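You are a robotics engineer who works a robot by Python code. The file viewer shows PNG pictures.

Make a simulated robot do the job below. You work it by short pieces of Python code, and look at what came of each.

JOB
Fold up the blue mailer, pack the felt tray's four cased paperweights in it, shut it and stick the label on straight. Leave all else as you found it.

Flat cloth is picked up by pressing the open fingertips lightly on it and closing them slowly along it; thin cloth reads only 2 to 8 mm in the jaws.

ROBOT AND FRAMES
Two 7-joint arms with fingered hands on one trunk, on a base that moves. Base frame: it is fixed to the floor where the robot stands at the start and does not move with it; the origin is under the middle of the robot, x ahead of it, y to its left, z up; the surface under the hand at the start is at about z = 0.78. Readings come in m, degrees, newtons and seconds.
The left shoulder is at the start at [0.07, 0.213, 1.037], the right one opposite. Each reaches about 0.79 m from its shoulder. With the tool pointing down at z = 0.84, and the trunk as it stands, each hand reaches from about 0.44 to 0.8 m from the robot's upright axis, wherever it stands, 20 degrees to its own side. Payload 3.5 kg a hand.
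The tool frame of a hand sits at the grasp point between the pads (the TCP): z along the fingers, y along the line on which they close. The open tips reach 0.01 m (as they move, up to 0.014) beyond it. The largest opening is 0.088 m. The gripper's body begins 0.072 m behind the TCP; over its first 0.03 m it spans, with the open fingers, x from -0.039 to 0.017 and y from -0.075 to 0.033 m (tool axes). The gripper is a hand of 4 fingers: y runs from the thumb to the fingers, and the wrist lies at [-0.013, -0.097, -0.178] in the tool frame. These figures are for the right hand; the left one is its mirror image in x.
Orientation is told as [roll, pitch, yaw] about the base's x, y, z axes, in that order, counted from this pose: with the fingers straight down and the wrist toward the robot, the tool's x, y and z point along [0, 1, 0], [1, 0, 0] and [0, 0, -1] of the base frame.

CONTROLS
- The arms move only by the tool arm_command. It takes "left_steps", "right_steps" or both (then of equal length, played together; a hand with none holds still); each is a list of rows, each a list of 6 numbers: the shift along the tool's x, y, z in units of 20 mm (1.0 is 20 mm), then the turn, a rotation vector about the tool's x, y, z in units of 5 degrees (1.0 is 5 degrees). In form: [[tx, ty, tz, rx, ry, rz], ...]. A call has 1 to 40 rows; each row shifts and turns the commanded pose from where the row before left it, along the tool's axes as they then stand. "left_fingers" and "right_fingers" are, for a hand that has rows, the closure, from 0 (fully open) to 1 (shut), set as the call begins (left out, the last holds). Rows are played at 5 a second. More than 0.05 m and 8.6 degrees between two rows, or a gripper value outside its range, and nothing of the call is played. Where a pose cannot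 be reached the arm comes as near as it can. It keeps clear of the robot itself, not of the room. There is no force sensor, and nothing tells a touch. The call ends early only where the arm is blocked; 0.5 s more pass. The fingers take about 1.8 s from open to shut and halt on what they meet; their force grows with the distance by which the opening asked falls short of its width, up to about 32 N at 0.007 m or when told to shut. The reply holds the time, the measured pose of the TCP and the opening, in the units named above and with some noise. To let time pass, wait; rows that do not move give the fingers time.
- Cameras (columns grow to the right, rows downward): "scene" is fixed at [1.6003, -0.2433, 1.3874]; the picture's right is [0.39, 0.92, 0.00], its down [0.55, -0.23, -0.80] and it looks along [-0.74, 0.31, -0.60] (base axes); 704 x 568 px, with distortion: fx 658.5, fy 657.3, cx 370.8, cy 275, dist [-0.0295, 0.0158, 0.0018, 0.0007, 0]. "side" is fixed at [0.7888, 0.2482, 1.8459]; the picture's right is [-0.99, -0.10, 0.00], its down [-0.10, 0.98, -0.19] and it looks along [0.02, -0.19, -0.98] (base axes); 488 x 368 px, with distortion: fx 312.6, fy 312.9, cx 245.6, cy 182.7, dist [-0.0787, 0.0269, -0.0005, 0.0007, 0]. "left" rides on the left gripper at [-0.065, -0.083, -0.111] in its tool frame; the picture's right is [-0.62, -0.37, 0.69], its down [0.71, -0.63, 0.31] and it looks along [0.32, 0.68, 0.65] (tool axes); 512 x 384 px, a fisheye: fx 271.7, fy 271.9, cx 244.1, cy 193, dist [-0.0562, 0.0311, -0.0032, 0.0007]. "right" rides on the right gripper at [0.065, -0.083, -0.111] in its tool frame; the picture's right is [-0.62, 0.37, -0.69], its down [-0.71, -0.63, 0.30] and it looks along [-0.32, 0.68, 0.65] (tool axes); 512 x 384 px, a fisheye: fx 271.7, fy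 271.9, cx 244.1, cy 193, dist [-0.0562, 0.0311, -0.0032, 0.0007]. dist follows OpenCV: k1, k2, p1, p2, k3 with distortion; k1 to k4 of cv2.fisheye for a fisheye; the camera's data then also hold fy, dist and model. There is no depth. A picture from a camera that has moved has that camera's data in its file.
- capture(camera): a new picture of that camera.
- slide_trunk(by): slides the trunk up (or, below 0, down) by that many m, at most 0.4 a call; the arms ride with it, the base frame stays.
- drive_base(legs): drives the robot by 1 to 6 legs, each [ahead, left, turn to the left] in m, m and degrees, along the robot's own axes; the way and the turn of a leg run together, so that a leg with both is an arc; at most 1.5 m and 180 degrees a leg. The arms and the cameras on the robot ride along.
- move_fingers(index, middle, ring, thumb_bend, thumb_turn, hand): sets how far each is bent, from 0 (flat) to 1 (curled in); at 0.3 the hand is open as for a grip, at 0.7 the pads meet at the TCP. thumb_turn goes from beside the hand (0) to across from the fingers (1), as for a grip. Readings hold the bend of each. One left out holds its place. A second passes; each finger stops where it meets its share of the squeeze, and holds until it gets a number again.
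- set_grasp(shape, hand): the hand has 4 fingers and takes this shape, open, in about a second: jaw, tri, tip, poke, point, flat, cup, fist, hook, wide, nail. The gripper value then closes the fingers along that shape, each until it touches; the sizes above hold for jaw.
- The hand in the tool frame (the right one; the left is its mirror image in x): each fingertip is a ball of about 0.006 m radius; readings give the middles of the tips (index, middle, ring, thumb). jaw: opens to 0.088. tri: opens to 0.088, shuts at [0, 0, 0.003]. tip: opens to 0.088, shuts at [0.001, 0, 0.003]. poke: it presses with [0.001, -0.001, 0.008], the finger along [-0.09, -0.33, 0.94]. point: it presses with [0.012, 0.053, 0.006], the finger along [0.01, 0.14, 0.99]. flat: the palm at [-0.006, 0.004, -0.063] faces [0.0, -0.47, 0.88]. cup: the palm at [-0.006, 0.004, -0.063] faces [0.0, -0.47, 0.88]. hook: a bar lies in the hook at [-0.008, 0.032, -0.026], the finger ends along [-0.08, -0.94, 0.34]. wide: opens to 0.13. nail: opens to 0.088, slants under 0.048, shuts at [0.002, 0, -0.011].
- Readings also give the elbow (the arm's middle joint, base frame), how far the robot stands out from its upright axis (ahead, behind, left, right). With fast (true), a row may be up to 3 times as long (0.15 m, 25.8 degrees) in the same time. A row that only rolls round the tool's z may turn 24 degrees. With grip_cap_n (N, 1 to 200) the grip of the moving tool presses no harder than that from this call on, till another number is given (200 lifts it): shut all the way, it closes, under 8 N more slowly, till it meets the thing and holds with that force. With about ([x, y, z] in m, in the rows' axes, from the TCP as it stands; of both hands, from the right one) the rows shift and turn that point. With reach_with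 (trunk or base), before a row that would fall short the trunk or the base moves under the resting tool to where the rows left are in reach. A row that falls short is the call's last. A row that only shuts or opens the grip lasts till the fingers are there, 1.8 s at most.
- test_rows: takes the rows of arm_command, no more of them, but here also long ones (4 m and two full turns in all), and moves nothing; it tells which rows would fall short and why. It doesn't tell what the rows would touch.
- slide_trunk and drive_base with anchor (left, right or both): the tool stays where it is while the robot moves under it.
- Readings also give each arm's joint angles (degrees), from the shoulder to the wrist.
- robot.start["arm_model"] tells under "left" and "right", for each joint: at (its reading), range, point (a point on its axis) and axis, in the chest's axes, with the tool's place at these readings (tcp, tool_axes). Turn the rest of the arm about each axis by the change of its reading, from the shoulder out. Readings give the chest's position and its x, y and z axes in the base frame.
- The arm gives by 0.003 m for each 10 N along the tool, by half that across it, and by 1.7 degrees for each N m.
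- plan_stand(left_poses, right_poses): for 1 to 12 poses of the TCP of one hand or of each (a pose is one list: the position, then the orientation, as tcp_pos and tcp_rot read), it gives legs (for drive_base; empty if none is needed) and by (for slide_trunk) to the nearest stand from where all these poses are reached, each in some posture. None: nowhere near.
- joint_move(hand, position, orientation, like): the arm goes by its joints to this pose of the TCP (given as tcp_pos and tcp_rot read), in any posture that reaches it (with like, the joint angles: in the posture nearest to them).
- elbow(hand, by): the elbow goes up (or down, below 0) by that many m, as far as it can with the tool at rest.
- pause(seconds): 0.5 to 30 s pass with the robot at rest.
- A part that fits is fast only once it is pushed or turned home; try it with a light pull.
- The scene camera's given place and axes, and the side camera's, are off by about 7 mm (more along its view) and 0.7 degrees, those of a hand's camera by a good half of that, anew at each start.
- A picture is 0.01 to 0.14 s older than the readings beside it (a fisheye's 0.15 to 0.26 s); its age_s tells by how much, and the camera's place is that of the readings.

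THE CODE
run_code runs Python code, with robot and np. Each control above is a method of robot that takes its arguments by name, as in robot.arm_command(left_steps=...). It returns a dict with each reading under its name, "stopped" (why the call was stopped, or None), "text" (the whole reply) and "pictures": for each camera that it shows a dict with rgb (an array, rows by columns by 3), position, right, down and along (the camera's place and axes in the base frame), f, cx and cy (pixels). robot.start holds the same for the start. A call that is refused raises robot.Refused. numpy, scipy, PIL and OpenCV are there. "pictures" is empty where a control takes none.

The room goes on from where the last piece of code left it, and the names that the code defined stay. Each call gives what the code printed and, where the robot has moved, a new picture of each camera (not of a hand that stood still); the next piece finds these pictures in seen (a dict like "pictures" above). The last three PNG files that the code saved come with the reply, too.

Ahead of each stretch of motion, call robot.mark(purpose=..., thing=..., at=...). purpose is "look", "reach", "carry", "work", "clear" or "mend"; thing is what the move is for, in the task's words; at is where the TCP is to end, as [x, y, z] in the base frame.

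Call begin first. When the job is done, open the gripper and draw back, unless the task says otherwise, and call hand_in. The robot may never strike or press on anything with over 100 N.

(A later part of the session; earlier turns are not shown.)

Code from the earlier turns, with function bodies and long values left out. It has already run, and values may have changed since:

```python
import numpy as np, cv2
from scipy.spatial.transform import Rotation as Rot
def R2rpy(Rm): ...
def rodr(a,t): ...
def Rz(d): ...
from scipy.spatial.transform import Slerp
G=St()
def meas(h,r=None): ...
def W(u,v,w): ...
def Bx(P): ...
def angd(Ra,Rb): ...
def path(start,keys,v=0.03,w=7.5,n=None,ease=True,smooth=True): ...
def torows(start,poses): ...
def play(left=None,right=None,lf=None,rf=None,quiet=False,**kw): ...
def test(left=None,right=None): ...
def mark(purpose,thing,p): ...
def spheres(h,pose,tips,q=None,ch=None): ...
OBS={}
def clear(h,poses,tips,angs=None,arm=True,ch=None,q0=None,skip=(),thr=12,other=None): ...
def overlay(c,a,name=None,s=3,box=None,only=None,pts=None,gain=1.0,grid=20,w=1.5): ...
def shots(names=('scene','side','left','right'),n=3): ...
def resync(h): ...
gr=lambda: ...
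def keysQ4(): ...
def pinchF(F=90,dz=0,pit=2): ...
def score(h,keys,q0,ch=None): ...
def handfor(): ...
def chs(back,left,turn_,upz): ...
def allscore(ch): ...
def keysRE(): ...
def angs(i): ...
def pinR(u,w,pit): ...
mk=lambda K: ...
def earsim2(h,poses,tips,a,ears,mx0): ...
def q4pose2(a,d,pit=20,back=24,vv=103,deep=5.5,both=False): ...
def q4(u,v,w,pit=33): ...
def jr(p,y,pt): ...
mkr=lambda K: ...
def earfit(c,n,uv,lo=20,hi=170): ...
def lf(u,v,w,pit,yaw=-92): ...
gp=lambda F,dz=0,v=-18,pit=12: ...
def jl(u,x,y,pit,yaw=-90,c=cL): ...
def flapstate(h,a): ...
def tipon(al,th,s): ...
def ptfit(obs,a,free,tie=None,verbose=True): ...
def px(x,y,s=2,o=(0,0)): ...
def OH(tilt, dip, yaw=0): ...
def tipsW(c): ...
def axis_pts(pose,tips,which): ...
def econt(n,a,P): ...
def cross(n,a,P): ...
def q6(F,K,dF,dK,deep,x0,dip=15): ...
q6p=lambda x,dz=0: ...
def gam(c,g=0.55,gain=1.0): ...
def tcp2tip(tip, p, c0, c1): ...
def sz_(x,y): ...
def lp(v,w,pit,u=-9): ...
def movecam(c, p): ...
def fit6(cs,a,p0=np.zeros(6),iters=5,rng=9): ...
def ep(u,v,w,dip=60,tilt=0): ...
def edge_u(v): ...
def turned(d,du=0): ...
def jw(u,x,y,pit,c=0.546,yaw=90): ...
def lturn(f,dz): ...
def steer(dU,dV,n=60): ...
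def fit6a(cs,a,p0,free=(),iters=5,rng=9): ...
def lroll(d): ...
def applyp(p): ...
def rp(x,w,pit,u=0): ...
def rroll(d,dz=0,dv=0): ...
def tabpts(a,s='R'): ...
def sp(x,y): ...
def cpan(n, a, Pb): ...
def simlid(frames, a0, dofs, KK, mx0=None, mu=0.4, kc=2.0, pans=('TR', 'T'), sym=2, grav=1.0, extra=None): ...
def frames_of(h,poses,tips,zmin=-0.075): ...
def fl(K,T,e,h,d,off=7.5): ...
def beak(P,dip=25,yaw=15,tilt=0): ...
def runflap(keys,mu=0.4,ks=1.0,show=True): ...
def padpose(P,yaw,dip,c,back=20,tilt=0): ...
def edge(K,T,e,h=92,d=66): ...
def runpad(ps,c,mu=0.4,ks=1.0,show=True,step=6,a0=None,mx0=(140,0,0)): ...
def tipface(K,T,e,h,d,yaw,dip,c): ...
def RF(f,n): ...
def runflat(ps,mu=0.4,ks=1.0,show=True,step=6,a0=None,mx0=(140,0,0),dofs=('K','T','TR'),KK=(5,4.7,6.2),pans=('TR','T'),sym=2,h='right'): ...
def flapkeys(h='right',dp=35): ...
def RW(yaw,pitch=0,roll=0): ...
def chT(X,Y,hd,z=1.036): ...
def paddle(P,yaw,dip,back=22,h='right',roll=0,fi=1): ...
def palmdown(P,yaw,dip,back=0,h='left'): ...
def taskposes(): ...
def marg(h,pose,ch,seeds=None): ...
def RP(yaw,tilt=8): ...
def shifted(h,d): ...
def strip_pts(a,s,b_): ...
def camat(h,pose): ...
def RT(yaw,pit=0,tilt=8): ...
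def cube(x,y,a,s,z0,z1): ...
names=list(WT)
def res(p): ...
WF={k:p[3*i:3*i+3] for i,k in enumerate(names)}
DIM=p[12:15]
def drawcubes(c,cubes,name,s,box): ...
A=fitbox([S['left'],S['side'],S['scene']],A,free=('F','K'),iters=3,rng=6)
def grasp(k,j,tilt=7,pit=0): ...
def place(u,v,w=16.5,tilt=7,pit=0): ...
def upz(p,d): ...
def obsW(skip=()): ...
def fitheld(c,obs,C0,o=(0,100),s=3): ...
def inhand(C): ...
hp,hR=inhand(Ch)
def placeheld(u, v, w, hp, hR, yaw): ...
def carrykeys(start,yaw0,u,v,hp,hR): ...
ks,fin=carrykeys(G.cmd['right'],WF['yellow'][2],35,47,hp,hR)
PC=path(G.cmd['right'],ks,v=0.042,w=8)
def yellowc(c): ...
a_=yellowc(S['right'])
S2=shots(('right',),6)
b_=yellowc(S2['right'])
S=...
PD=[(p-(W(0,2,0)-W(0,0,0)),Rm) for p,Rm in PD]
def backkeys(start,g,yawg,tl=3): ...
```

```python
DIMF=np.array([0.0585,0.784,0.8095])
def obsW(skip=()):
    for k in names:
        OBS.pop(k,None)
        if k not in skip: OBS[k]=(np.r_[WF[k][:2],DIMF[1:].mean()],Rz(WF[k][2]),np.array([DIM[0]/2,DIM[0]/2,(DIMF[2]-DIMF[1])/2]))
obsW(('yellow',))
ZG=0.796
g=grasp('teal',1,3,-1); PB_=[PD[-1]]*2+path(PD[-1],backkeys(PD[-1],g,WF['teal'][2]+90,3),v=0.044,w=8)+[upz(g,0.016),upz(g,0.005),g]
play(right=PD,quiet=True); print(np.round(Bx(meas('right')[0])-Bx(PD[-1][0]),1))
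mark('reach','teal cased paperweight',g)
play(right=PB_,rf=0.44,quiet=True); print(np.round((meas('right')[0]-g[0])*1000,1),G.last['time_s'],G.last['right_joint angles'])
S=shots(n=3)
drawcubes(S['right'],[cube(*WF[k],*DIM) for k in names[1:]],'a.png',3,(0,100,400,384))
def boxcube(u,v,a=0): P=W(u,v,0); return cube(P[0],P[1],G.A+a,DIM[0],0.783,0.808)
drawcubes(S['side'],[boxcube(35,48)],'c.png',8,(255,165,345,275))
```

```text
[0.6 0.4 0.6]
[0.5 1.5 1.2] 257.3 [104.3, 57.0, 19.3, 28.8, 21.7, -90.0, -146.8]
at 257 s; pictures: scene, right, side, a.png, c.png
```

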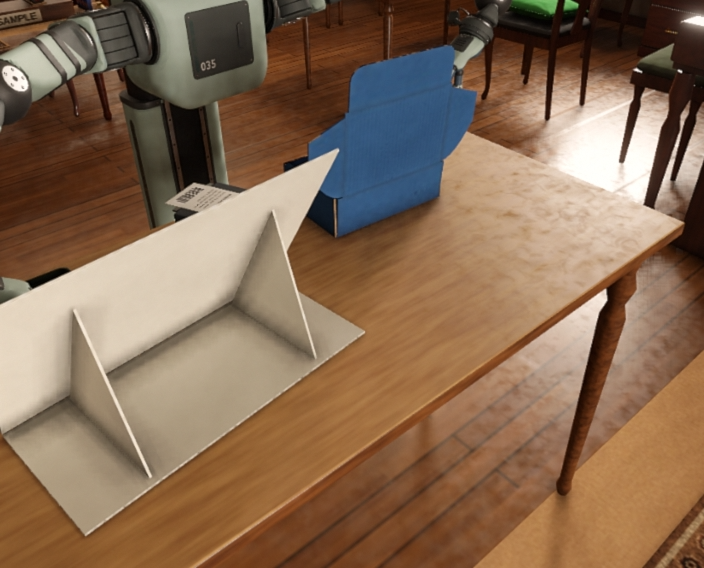

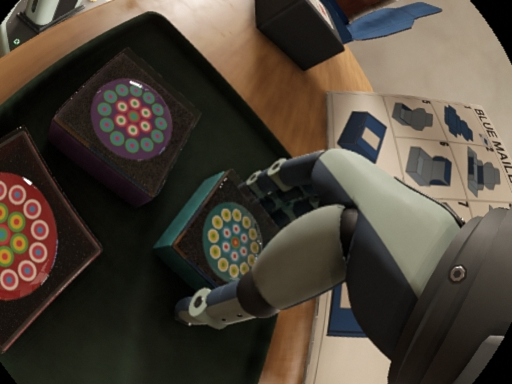

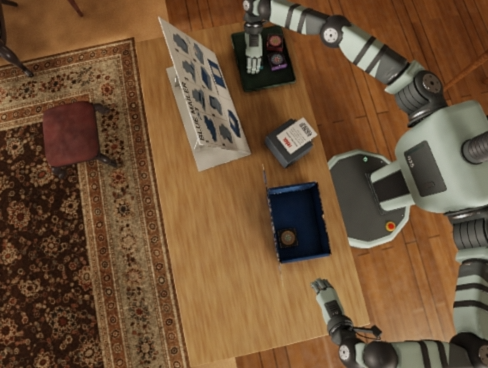

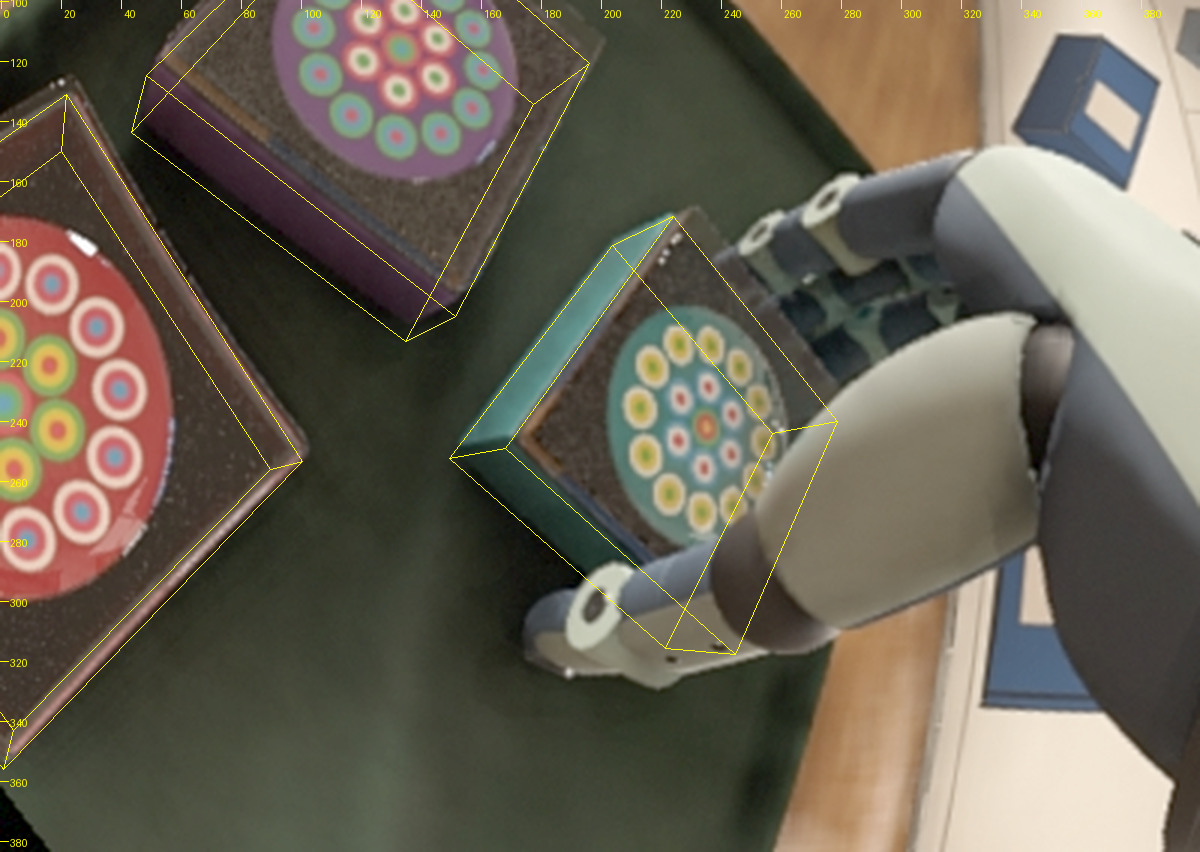

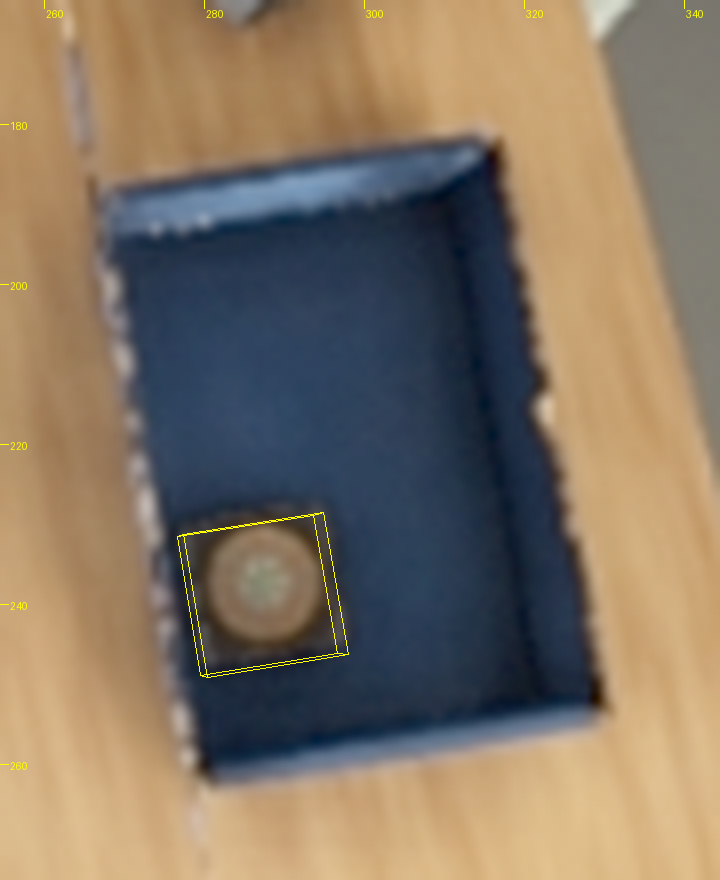

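```python
mark('carry','teal cased paperweight',place(-33,45,22,4))
play(right=[g]*4+[upz(g,0.006),upz(g,0.018),upz(g,0.035)],rf=1.0,grip_cap_n=14)
S=shots(('right',),3)
drawcubes(S['right'],[cube(*WF['teal'],*DIM)+[0,0,0.035]],'a.png',3,(0,100,400,384))
```

```text
left B [-24.6 213.2 137.3] err mm [-0.1 -0.7  2.3] deg 0.2 jaw gap 0.0439 bend [0.5, 0.5, 0.5, 0.5, 1.0] q [116.2, 52.7, 72.3, 80.8, 68.4, -50.2, -137.9]
    tips B [[-24.7, 184.1, 136.8], [-10.8, 187.6, 136.0], [2.7, 189.5, 140.0], [-29.4, 241.1, 132.6]]
right B [  41.9 -612.1   52.4] err mm [0.7 1.5 1.5] deg 0.2 wide gap 0.0525 bend [0.47, 0.47, 0.47, 0.46, 0.99] q [112.1, 56.1, 13.0, 30.7, 24.1, -92.2, -147.2]
    tips B [[40.0, -579.4, 48.8], [54.4, -580.9, 50.2], [68.1, -582.2, 53.1], [37.1, -645.5, 49.8]]
t 260.0 stopped None chest [0.1842, -0.0536, 1.037]
at 260 s; pictures: scene, right, side, a.png
```

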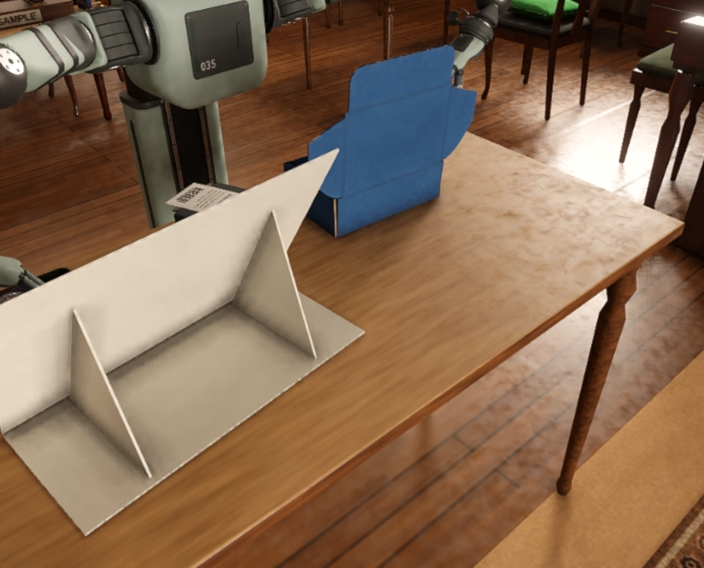

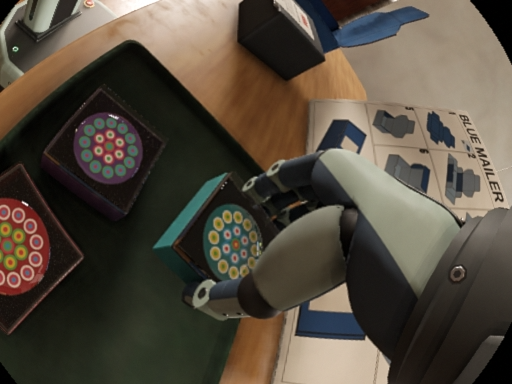

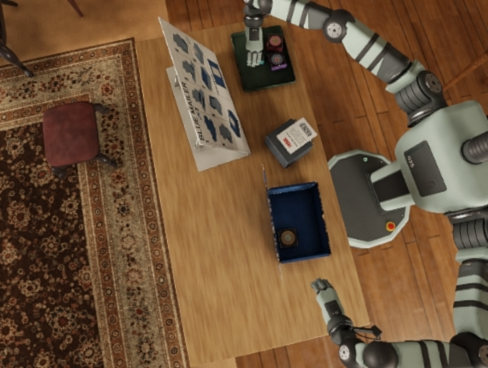

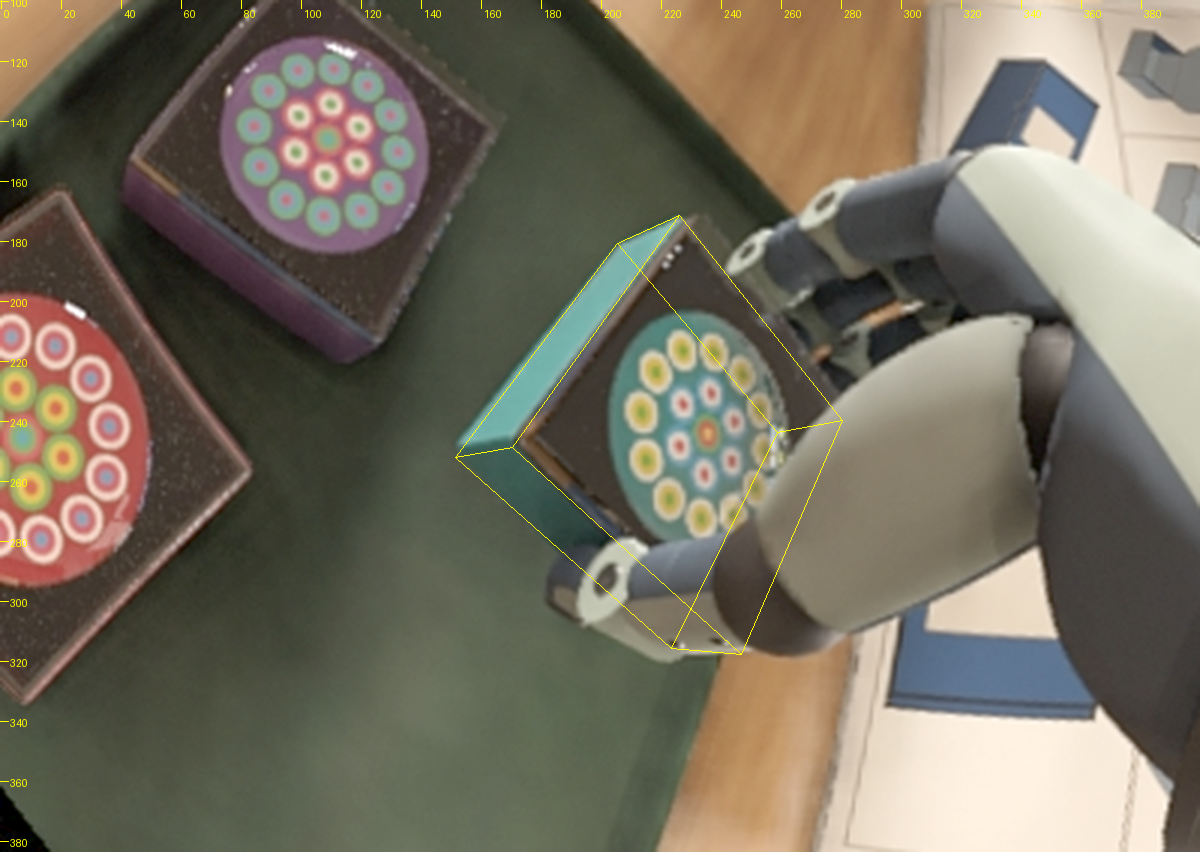

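```python
Ch=fitheld(S['right'],{6:(454,447),7:(618,242),2:(514,440),3:(678,217)},cube(*WF['teal'],*DIM)+[0,0,0.0365])
hp,hR=inhand(Ch); print(np.round(hp*1000,1),np.round(Rot.from_matrix(meas('right')[1]@hR).as_euler('xyz',degrees=True),1))
obsW(('yellow','teal'))
ks,fin=carrykeys(G.cmd['right'],WF['teal'][2]+90,-33,44,hp,hR)
PC=path(G.cmd['right'],ks,v=0.044,w=8); print(len(PC),np.round(R2rpy(fin(3)[1]),1),np.round(Bx(fin(3)[0]),1))
Q=clear('right',PC+[fin(3)],tipsW(0.55),A,thr=18,skip=('table','B'),other=spheres('left',meas('left'),G.last['left_fingertips'])); test(right=PC)
```

```text
[ 0.1  2.3 -5.6 -0.1  2.2 -0.6] [ 0.3  0.1 -0.5  0.  -0.3 -0.1  0.5 -0. ]
[-0.6  1.  17.6] [0.2 2.2 8.3]
20 [ -5.4   1.1 104.6] [-35.3  43.4  20.5]
right clear: F/idx 18@20
   q end [109.  12.  63.  98.  29.  -6. -81.] min margin [ 3. 35. 80. 25. 32. 27. 27.]
every row is in reach
right fingertips at the last pose, as now bent (base frame): [[0.56, 0.227, 0.821], [0.573, 0.231, 0.823], [0.586, 0.234, 0.827], [0.58, 0.164, 0.823]]
at 260 s; pictures: scene, side
```

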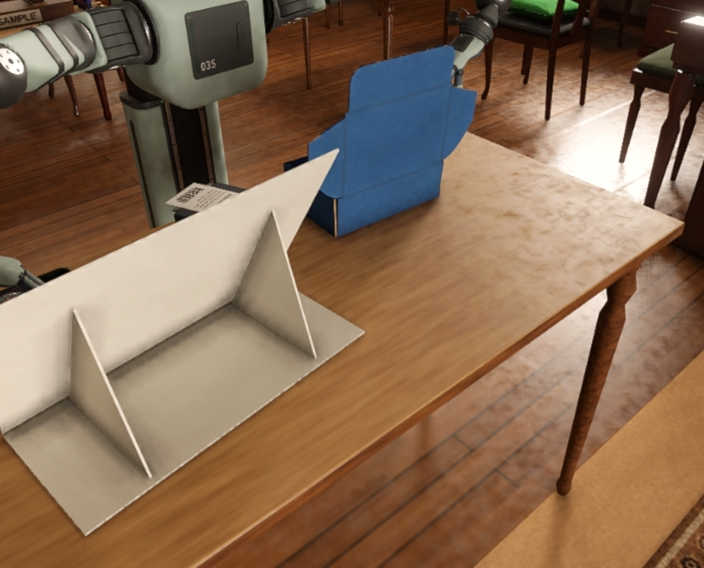

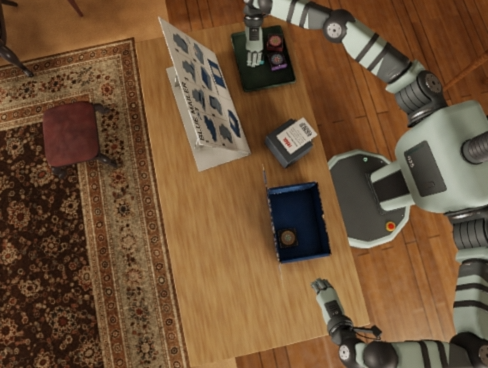

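```python
Ch=cube(*WF['teal'],*DIM)+[0,0,0.0355]; Ch[:,:2]+=[0.0,0.0012]
hp,hR=inhand(Ch); print(np.round(hp*1000,1))
ks,fin=carrykeys(G.cmd['right'],WF['teal'][2]+90,-33,43,hp,hR)
PC=path(G.cmd['right'],ks,v=0.044,w=8)
play(right=PC,quiet=True); print(np.round(Bx(meas('right')[0])-Bx(PC[-1][0]),1),G.last['right_finger_gap'],G.last['time_s'])
S=shots(n=3)
p,Rm=meas('right'); Cp=(cube(0,0,0,DIM[0],0,DIM[2]-DIM[1])@hR.T+hp)@Rm.T+p
drawcubes(S['right'],[Cp,boxcube(36,43)],'a.png',3,(0,50,400,384)); print(np.round(Bx(Cp[4:]),1))
drawcubes(S['side'],[boxcube(36,43),Cp],'c.png',8,(255,165,345,275))
```

```text
[-1.  -0.2 13.1]
[-1.4  1.1  1.5] 0.0526 265.2
[[ -5.1  73.2  29.4]
 [ -5.2  14.8  29.7]
 [-63.6  14.8  29.6]
 [-63.6  73.3  29.3]]
at 265 s; pictures: scene, right, side, a.png, c.png
```

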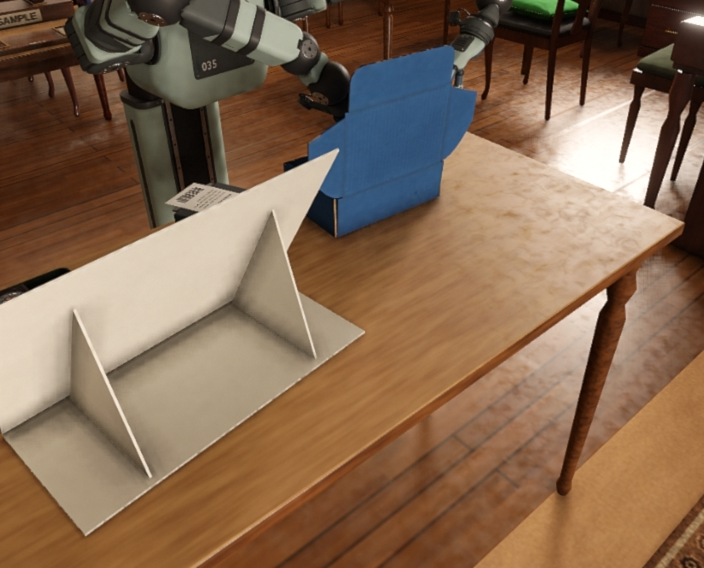

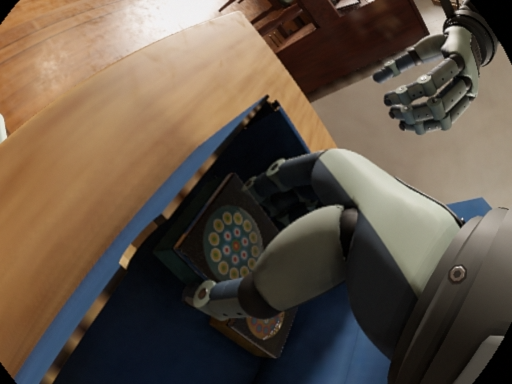

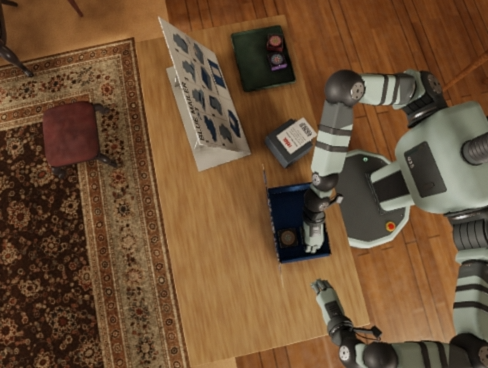

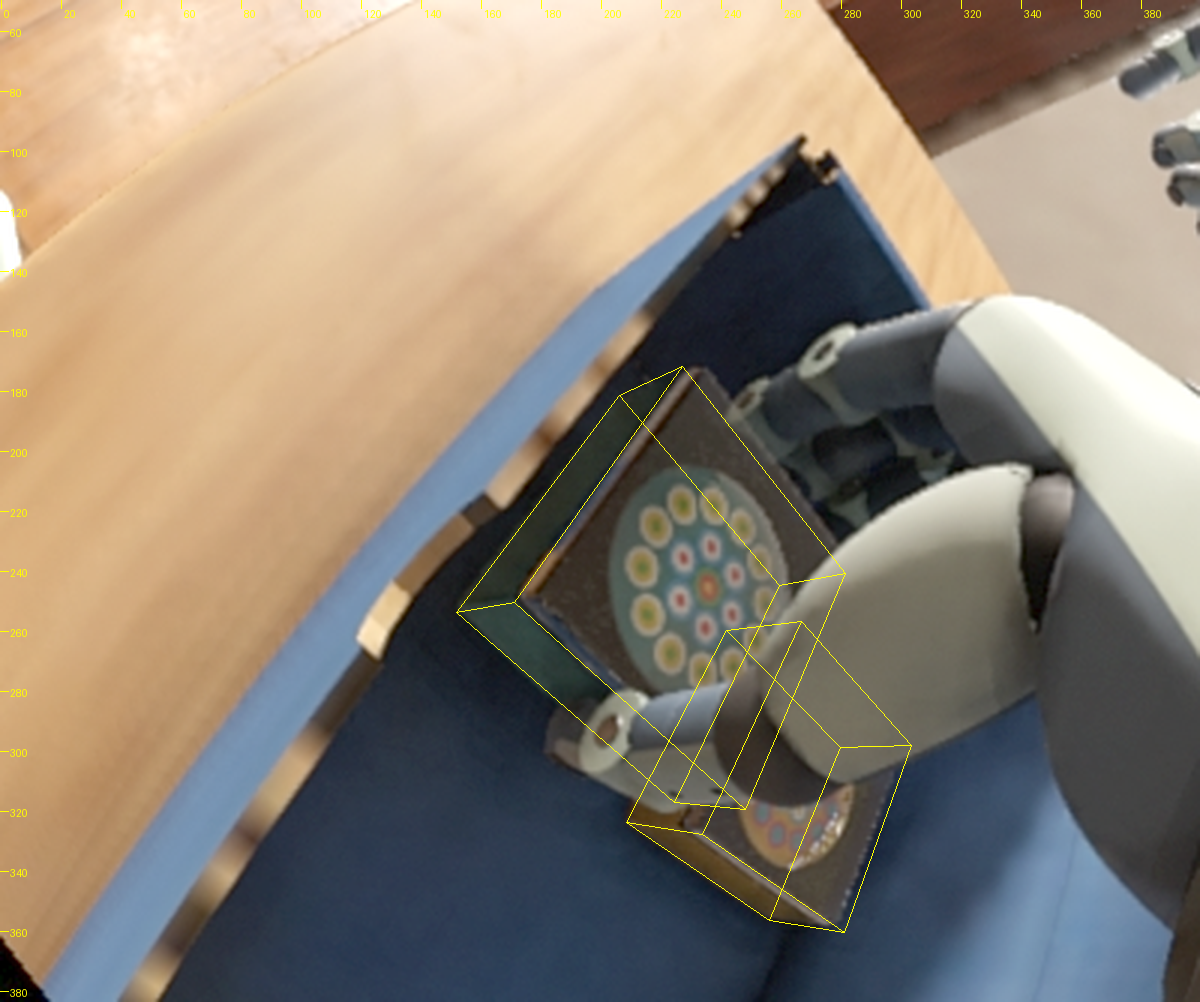

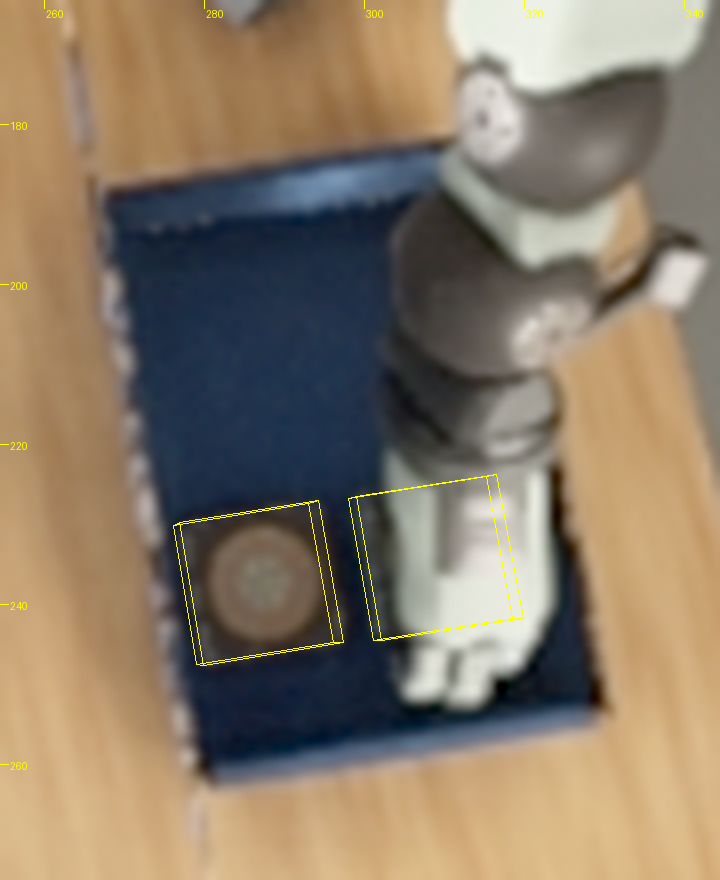

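```python
sh=W(2.2,0,0)-W(0,0,0); PD=[(p+sh,Rm) for p,Rm in [fin(15),fin(6),fin(1.8),fin(0.5)]]
OFFX=0.0; g=grasp('purple',1,3,-1); bk=backkeys(PD[-1],g,WF['purple'][2]+90,3); bk[-2]=(np.r_[g[0][:2]*0.75+np.array([0.71,-0.28])*0.25,0.872],bk[-2][1]); bk[-1]=upz(g,0.032)
PB_=[PD[-1]]*2+path(PD[-1],bk,v=0.044,w=8); print(len(PB_))
Q=clear('right',PD+PB_+[g],tipsW(0.48),A,thr=14,skip=('table','B')); r=robot.test_rows(right_steps=torows(G.cmd['right'],PD+PB_+[g])); print(r['text'][:200])
if 'every row is in reach' in r['text']:
    play(right=PD,quiet=True); print(np.round(Bx(meas('right')[0])-Bx(PD[-1][0]),1))
    mark('reach','purple cased paperweight',g)
    play(right=PB_,rf=0.48,quiet=True); print(np.round((meas('right')[0]-PB_[-1][0])*1000,1),G.last['time_s'],G.last['right_joint angles'])
    S=shots(n=3)
    drawcubes(S['right'],[cube(*WF[k],*DIM) for k in ('red','purple')],'a.png',4,(0,130,330,384))
    drawcubes(S['side'],[boxcube(36,45),boxcube(-32,44)],'c.png',8,(255,165,345,275))
```

```text
22
right clear: purple/th 1@26, purple/idx 3@26, purple/ring 4@26, purple/idxT 4@26, purple/mid 4@26, purple/midT 4@26, purple/thT 5@26, purple/ringT 5@26, red/thT 6@26, red/th 7@26
   q end [ 137.   60.  -22.   61.  -14.  -81. -133.] min margin [ 9. 31. 87. 28. 17. 32. 13.]
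every row is in reach
right fingertips at the last pose, as now bent (base frame): [[0.716, -0.404, 0.793], [0.73, -0.398, 0.794], [0.742, -0.392, 0.797], [0.747, -0.461, 0.794]]
[0.8 1.1 2. ]
[1.8 1.6 1.4] 272.7 [144.0, 57.4, -19.5, 63.1, 13.9, -83.0, -153.5]
at 273 s; pictures: scene, right, side, a.png, c.png
```

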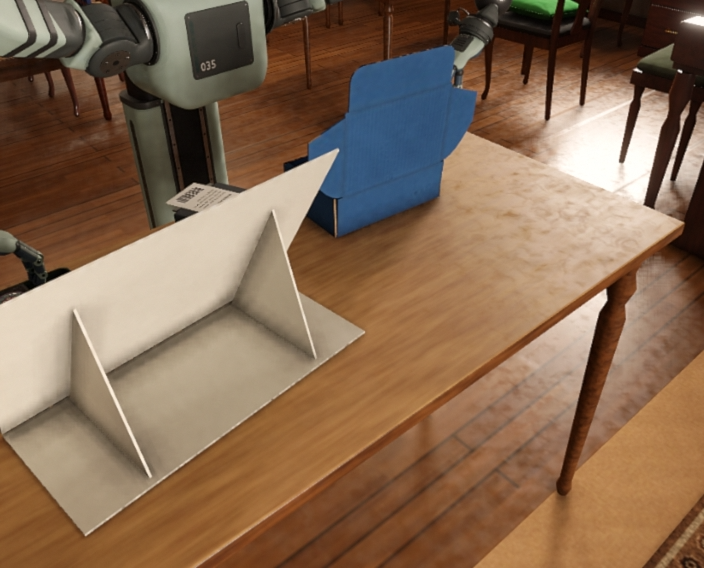

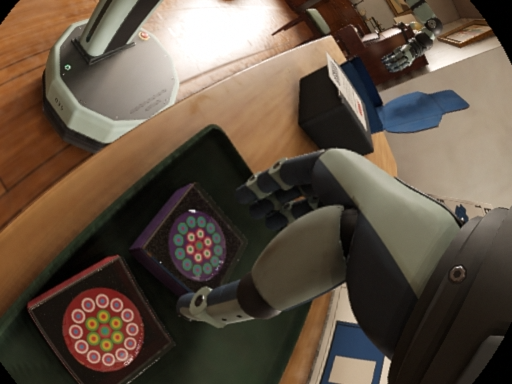

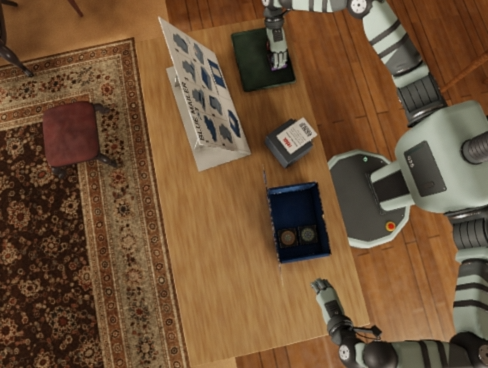

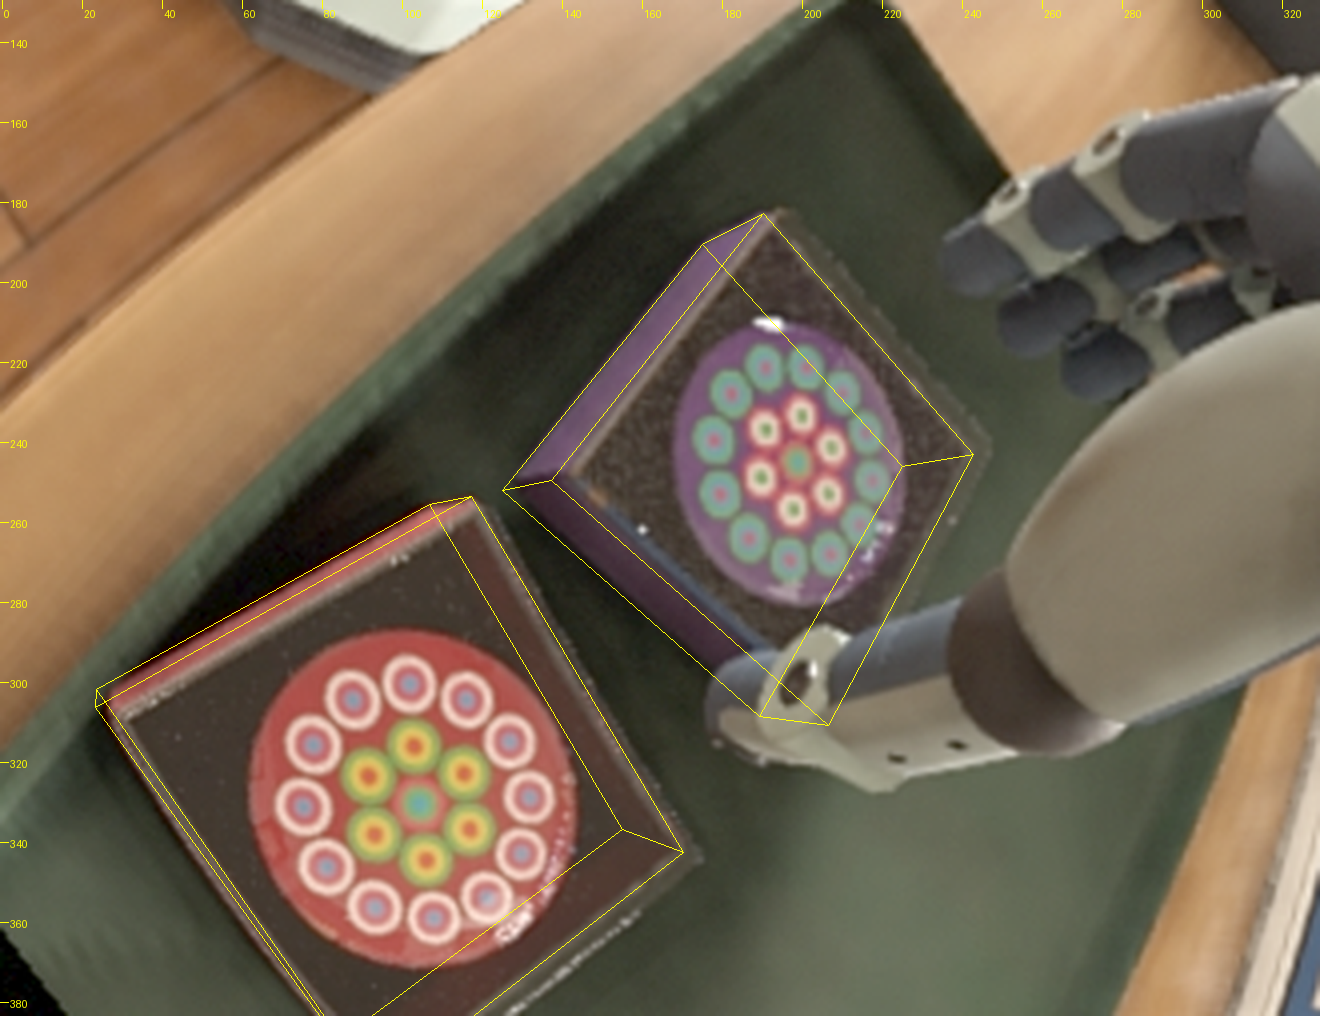

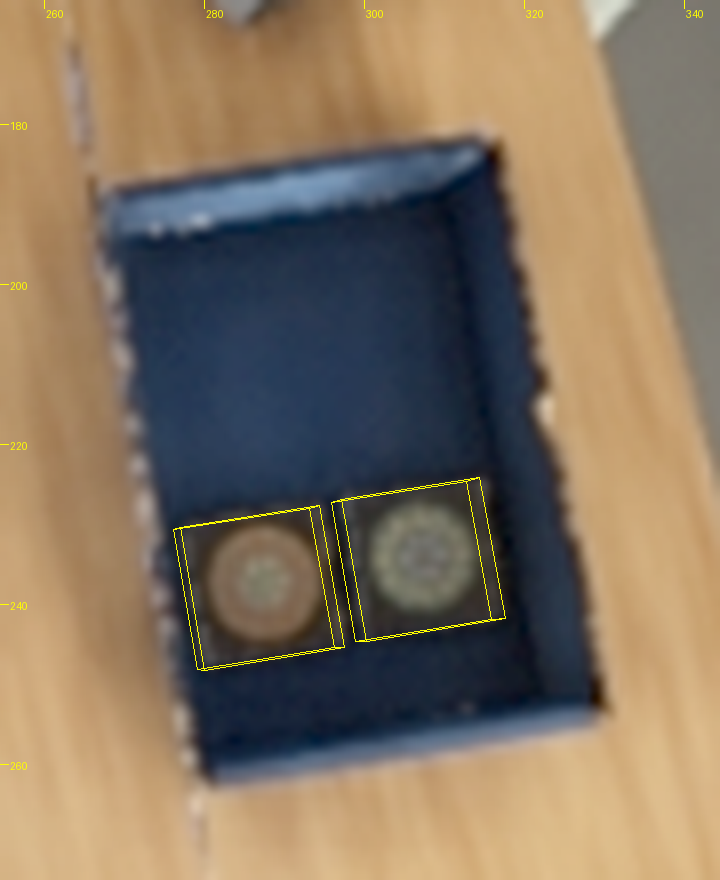

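```python
resync('right'); g=(g[0]-g[1][:,1]*0.0006,g[1])
play(right=[upz(g,0.018),upz(g,0.007),upz(g,0.001),g],quiet=True); e=(meas('right')[0]-g[0])*1000; print(np.round(e,1))
if np.abs(e).max()<2.5:
    mark('carry','purple cased paperweight',place(35,-46,17,4))
    play(right=[g]*4+[upz(g,0.006),upz(g,0.018),upz(g,0.035)],rf=1.0,grip_cap_n=14)
S=shots(('right',),3)
drawcubes(S['right'],[cube(*WF['purple'],*DIM)+[0,0,0.035],cube(*WF['red'],*DIM)],'a.png',3,(0,100,400,384))
```

```text
[-1.   0.  -0.3]
left B [-24.6 212.2 136.4] err mm [-0.1 -1.6  1.4] deg 0.2 jaw gap 0.0439 bend [0.5, 0.5, 0.5, 0.5, 1.0] q [116.3, 52.5, 72.3, 80.6, 68.5, -50.3, -137.9]
    tips B [[-24.7, 183.2, 135.9], [-10.8, 186.7, 135.1], [2.7, 188.6, 139.1], [-29.5, 240.1, 131.7]]
right B [ -39.7 -605.1   50.1] err mm [-0.5 -0.4 -0.9] deg 0.0 wide gap 0.0512 bend [0.47, 0.47, 0.47, 0.47, 0.99] q [144.8, 57.4, -20.9, 63.2, 12.4, -83.3, -152.6]
    tips B [[-48.6, -575.4, 46.1], [-33.7, -572.9, 47.3], [-21.7, -571.4, 50.4], [-35.9, -639.1, 49.2]]
t 276.4 stopped None chest [0.1841, -0.0536, 1.0367]
at 276 s; pictures: scene, right, side, a.png
```

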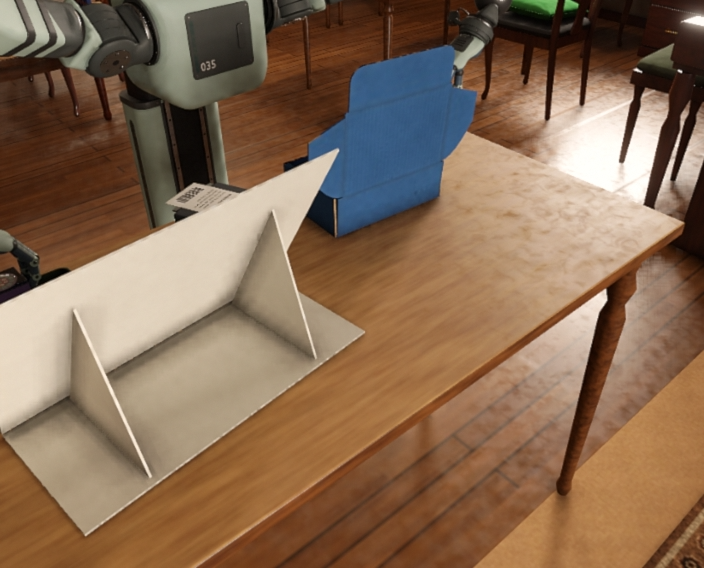

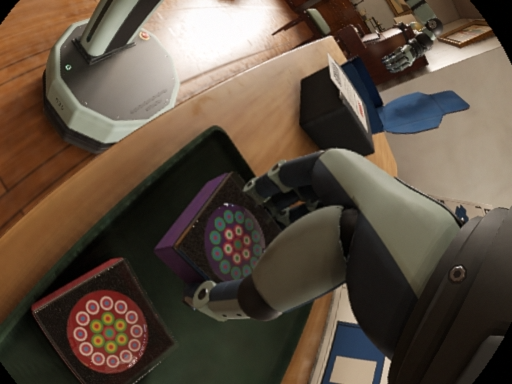

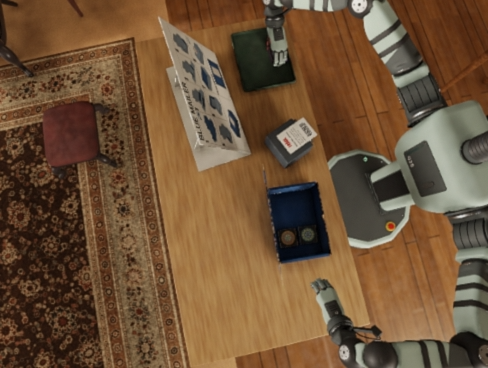

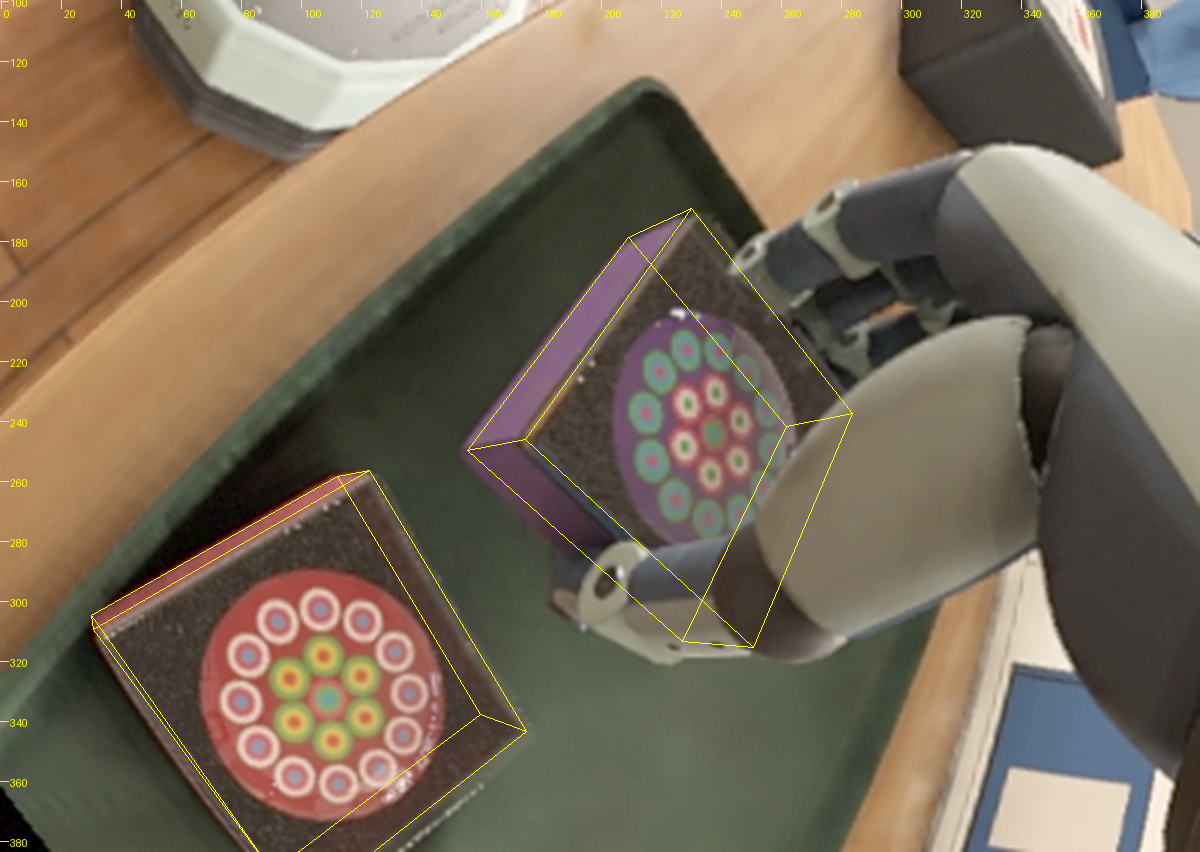

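```python
Ch=cube(*WF['purple'],*DIM)+[0,-0.001,0.034]; hp,hR=inhand(Ch); print(np.round(hp*1000,1))
obsW(('yellow','teal','purple'))
for k,(u,v) in {'in1':(36,45),'in2':(-32,44)}.items(): OBS[k]=(W(u,v,16),Rz(G.A),np.array([.0293,.0293,.013]))
ks,fin=carrykeys(G.cmd['right'],WF['purple'][2]+90,34,-46,hp,hR)
PC=path(G.cmd['right'],ks,v=0.044,w=8); print(len(PC))
Q=clear('right',PC+[fin(3)],tipsW(0.5),A,thr=18,skip=('table','B')); r=robot.test_rows(right_steps=torows(G.cmd['right'],PC)); print(r['text'][:100])
```

```text
[ 0.5  0.2 12.2]
17
right clear: TR/wrist 7@17, T/wrist 8@17, T/palm 13@17, K/ringT 13@17, K/ring 13@17, U/wrist 15@14, T/ring 16@17, in1/mid 16@17, in1/ring 16@17, in1/idx 16@17, in1/ringT 17@17, in1/midT 17@17, K/palm 18@17, in1/idxT 18@17
   q end [122.  10.  29.  92.  -5. -23. -76.] min margin [  6.  33. 118.  30.  70.  31.  27.]
every row is in reach
right fingertips at the last pose, as now bent (base frame): [[0.647, 0.155, 0
at 276 s; pictures: scene, side
```

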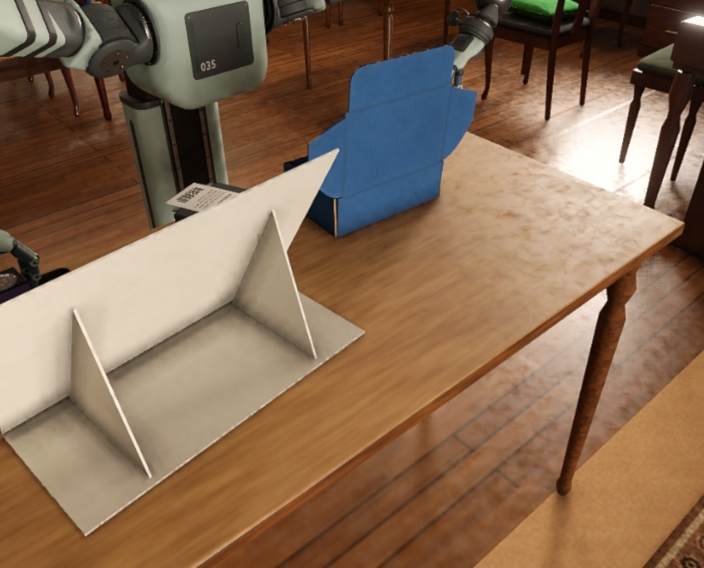

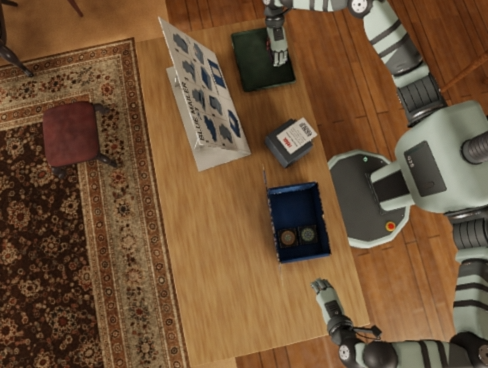

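```python
def lean(p,d,c): Q_=rodr(Rz(G.A)@np.array([0,1.,0]),np.radians(-d)); return (c+Q_@(p[0]-c),Q_@p[1])
fin0=fin; fin=lambda w:lean(fin0(w),2.5,W(34,-46,w))
ks[-2:]=[fin(62),fin(28)]
PC=path(G.cmd['right'],ks,v=0.044,w=8)+[fin(15),fin(6),fin(2.5),fin(1.5)]
Q=clear('right',PC,tipsW(0.5),A,thr=14,skip=('table','B'))
play(right=PC,quiet=True); e=Bx(meas('right')[0])-Bx(PC[-1][0]); print(np.round(e,1),G.last['right_finger_gap'],G.last['stopped'])
S=shots(n=2); p,Rm=meas('right'); Cp=(cube(0,0,0,DIM[0],0,DIM[2]-DIM[1])@hR.T+hp)@Rm.T+p; print(np.round(Bx(Cp[4:]),1))
drawcubes(S['right'],[Cp,boxcube(36,45),boxcube(-32,44)],'a.png',3,(0,50,400,384))
g=grasp('red',1,3,-1); bk=backkeys(PC[-1],g,WF['red'][2]+90,3); bk[-2]=(np.r_[g[0][:2]*0.8+np.array([0.71,-0.28])*0.2,0.868],bk[-2][1]); bk[0]=(bk[0][0]+W(-3,0,0)-W(0,0,0),bk[0][1])
PB_=[PC[-1]]*2+path(PC[-1],bk,v=0.044,w=8)+[upz(g,0.016),upz(g,0.005),g]; print(len(PB_))
Q=clear('right',PB_,tipsW(0.45),A,thr=14,skip=('table','B')); test(right=PB_)
```

```text
right clear: K/ringT 14@20
   q end [122.  12.  31.  94.  -2. -19. -79.] min margin [  6.  33. 116.  30.  70.  31.  27.]
[-2.2  0.2 -0.1] 0.0515 None
[[ 61.  -16.6   2.6]
 [ 61.1 -75.1   2.8]
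 [  2.7 -75.1   0.2]
 [  2.6 -16.7   0. ]]
24
right clear: red/th 2@23, red/idx 5@23, red/ring 5@23, red/mid 5@23, red/idxT 6@21, red/midT 6@21, red/thT 6@22, red/ringT 7@22, PR/thT 11@3, IR/thT 11@3, in1/mid 13@0, K/ringT 14@0, in1/ringT 14@0, in1/ring 14@0
   q end [ 128.   71.   -9.   41.  -10.  -86. -124.] min margin [  4.  39. 105.  29.  14.  27.  12.]
every row is in reach
right fingertips at the last pose, as now bent (base frame): [[0.738, -0.479, 0.792], [0.753, -0.478, 0.793], [0.765, -0.478, 0.796], [0.745, -0.544, 0.793]]
at 281 s; pictures: scene, right, side, a.png
```

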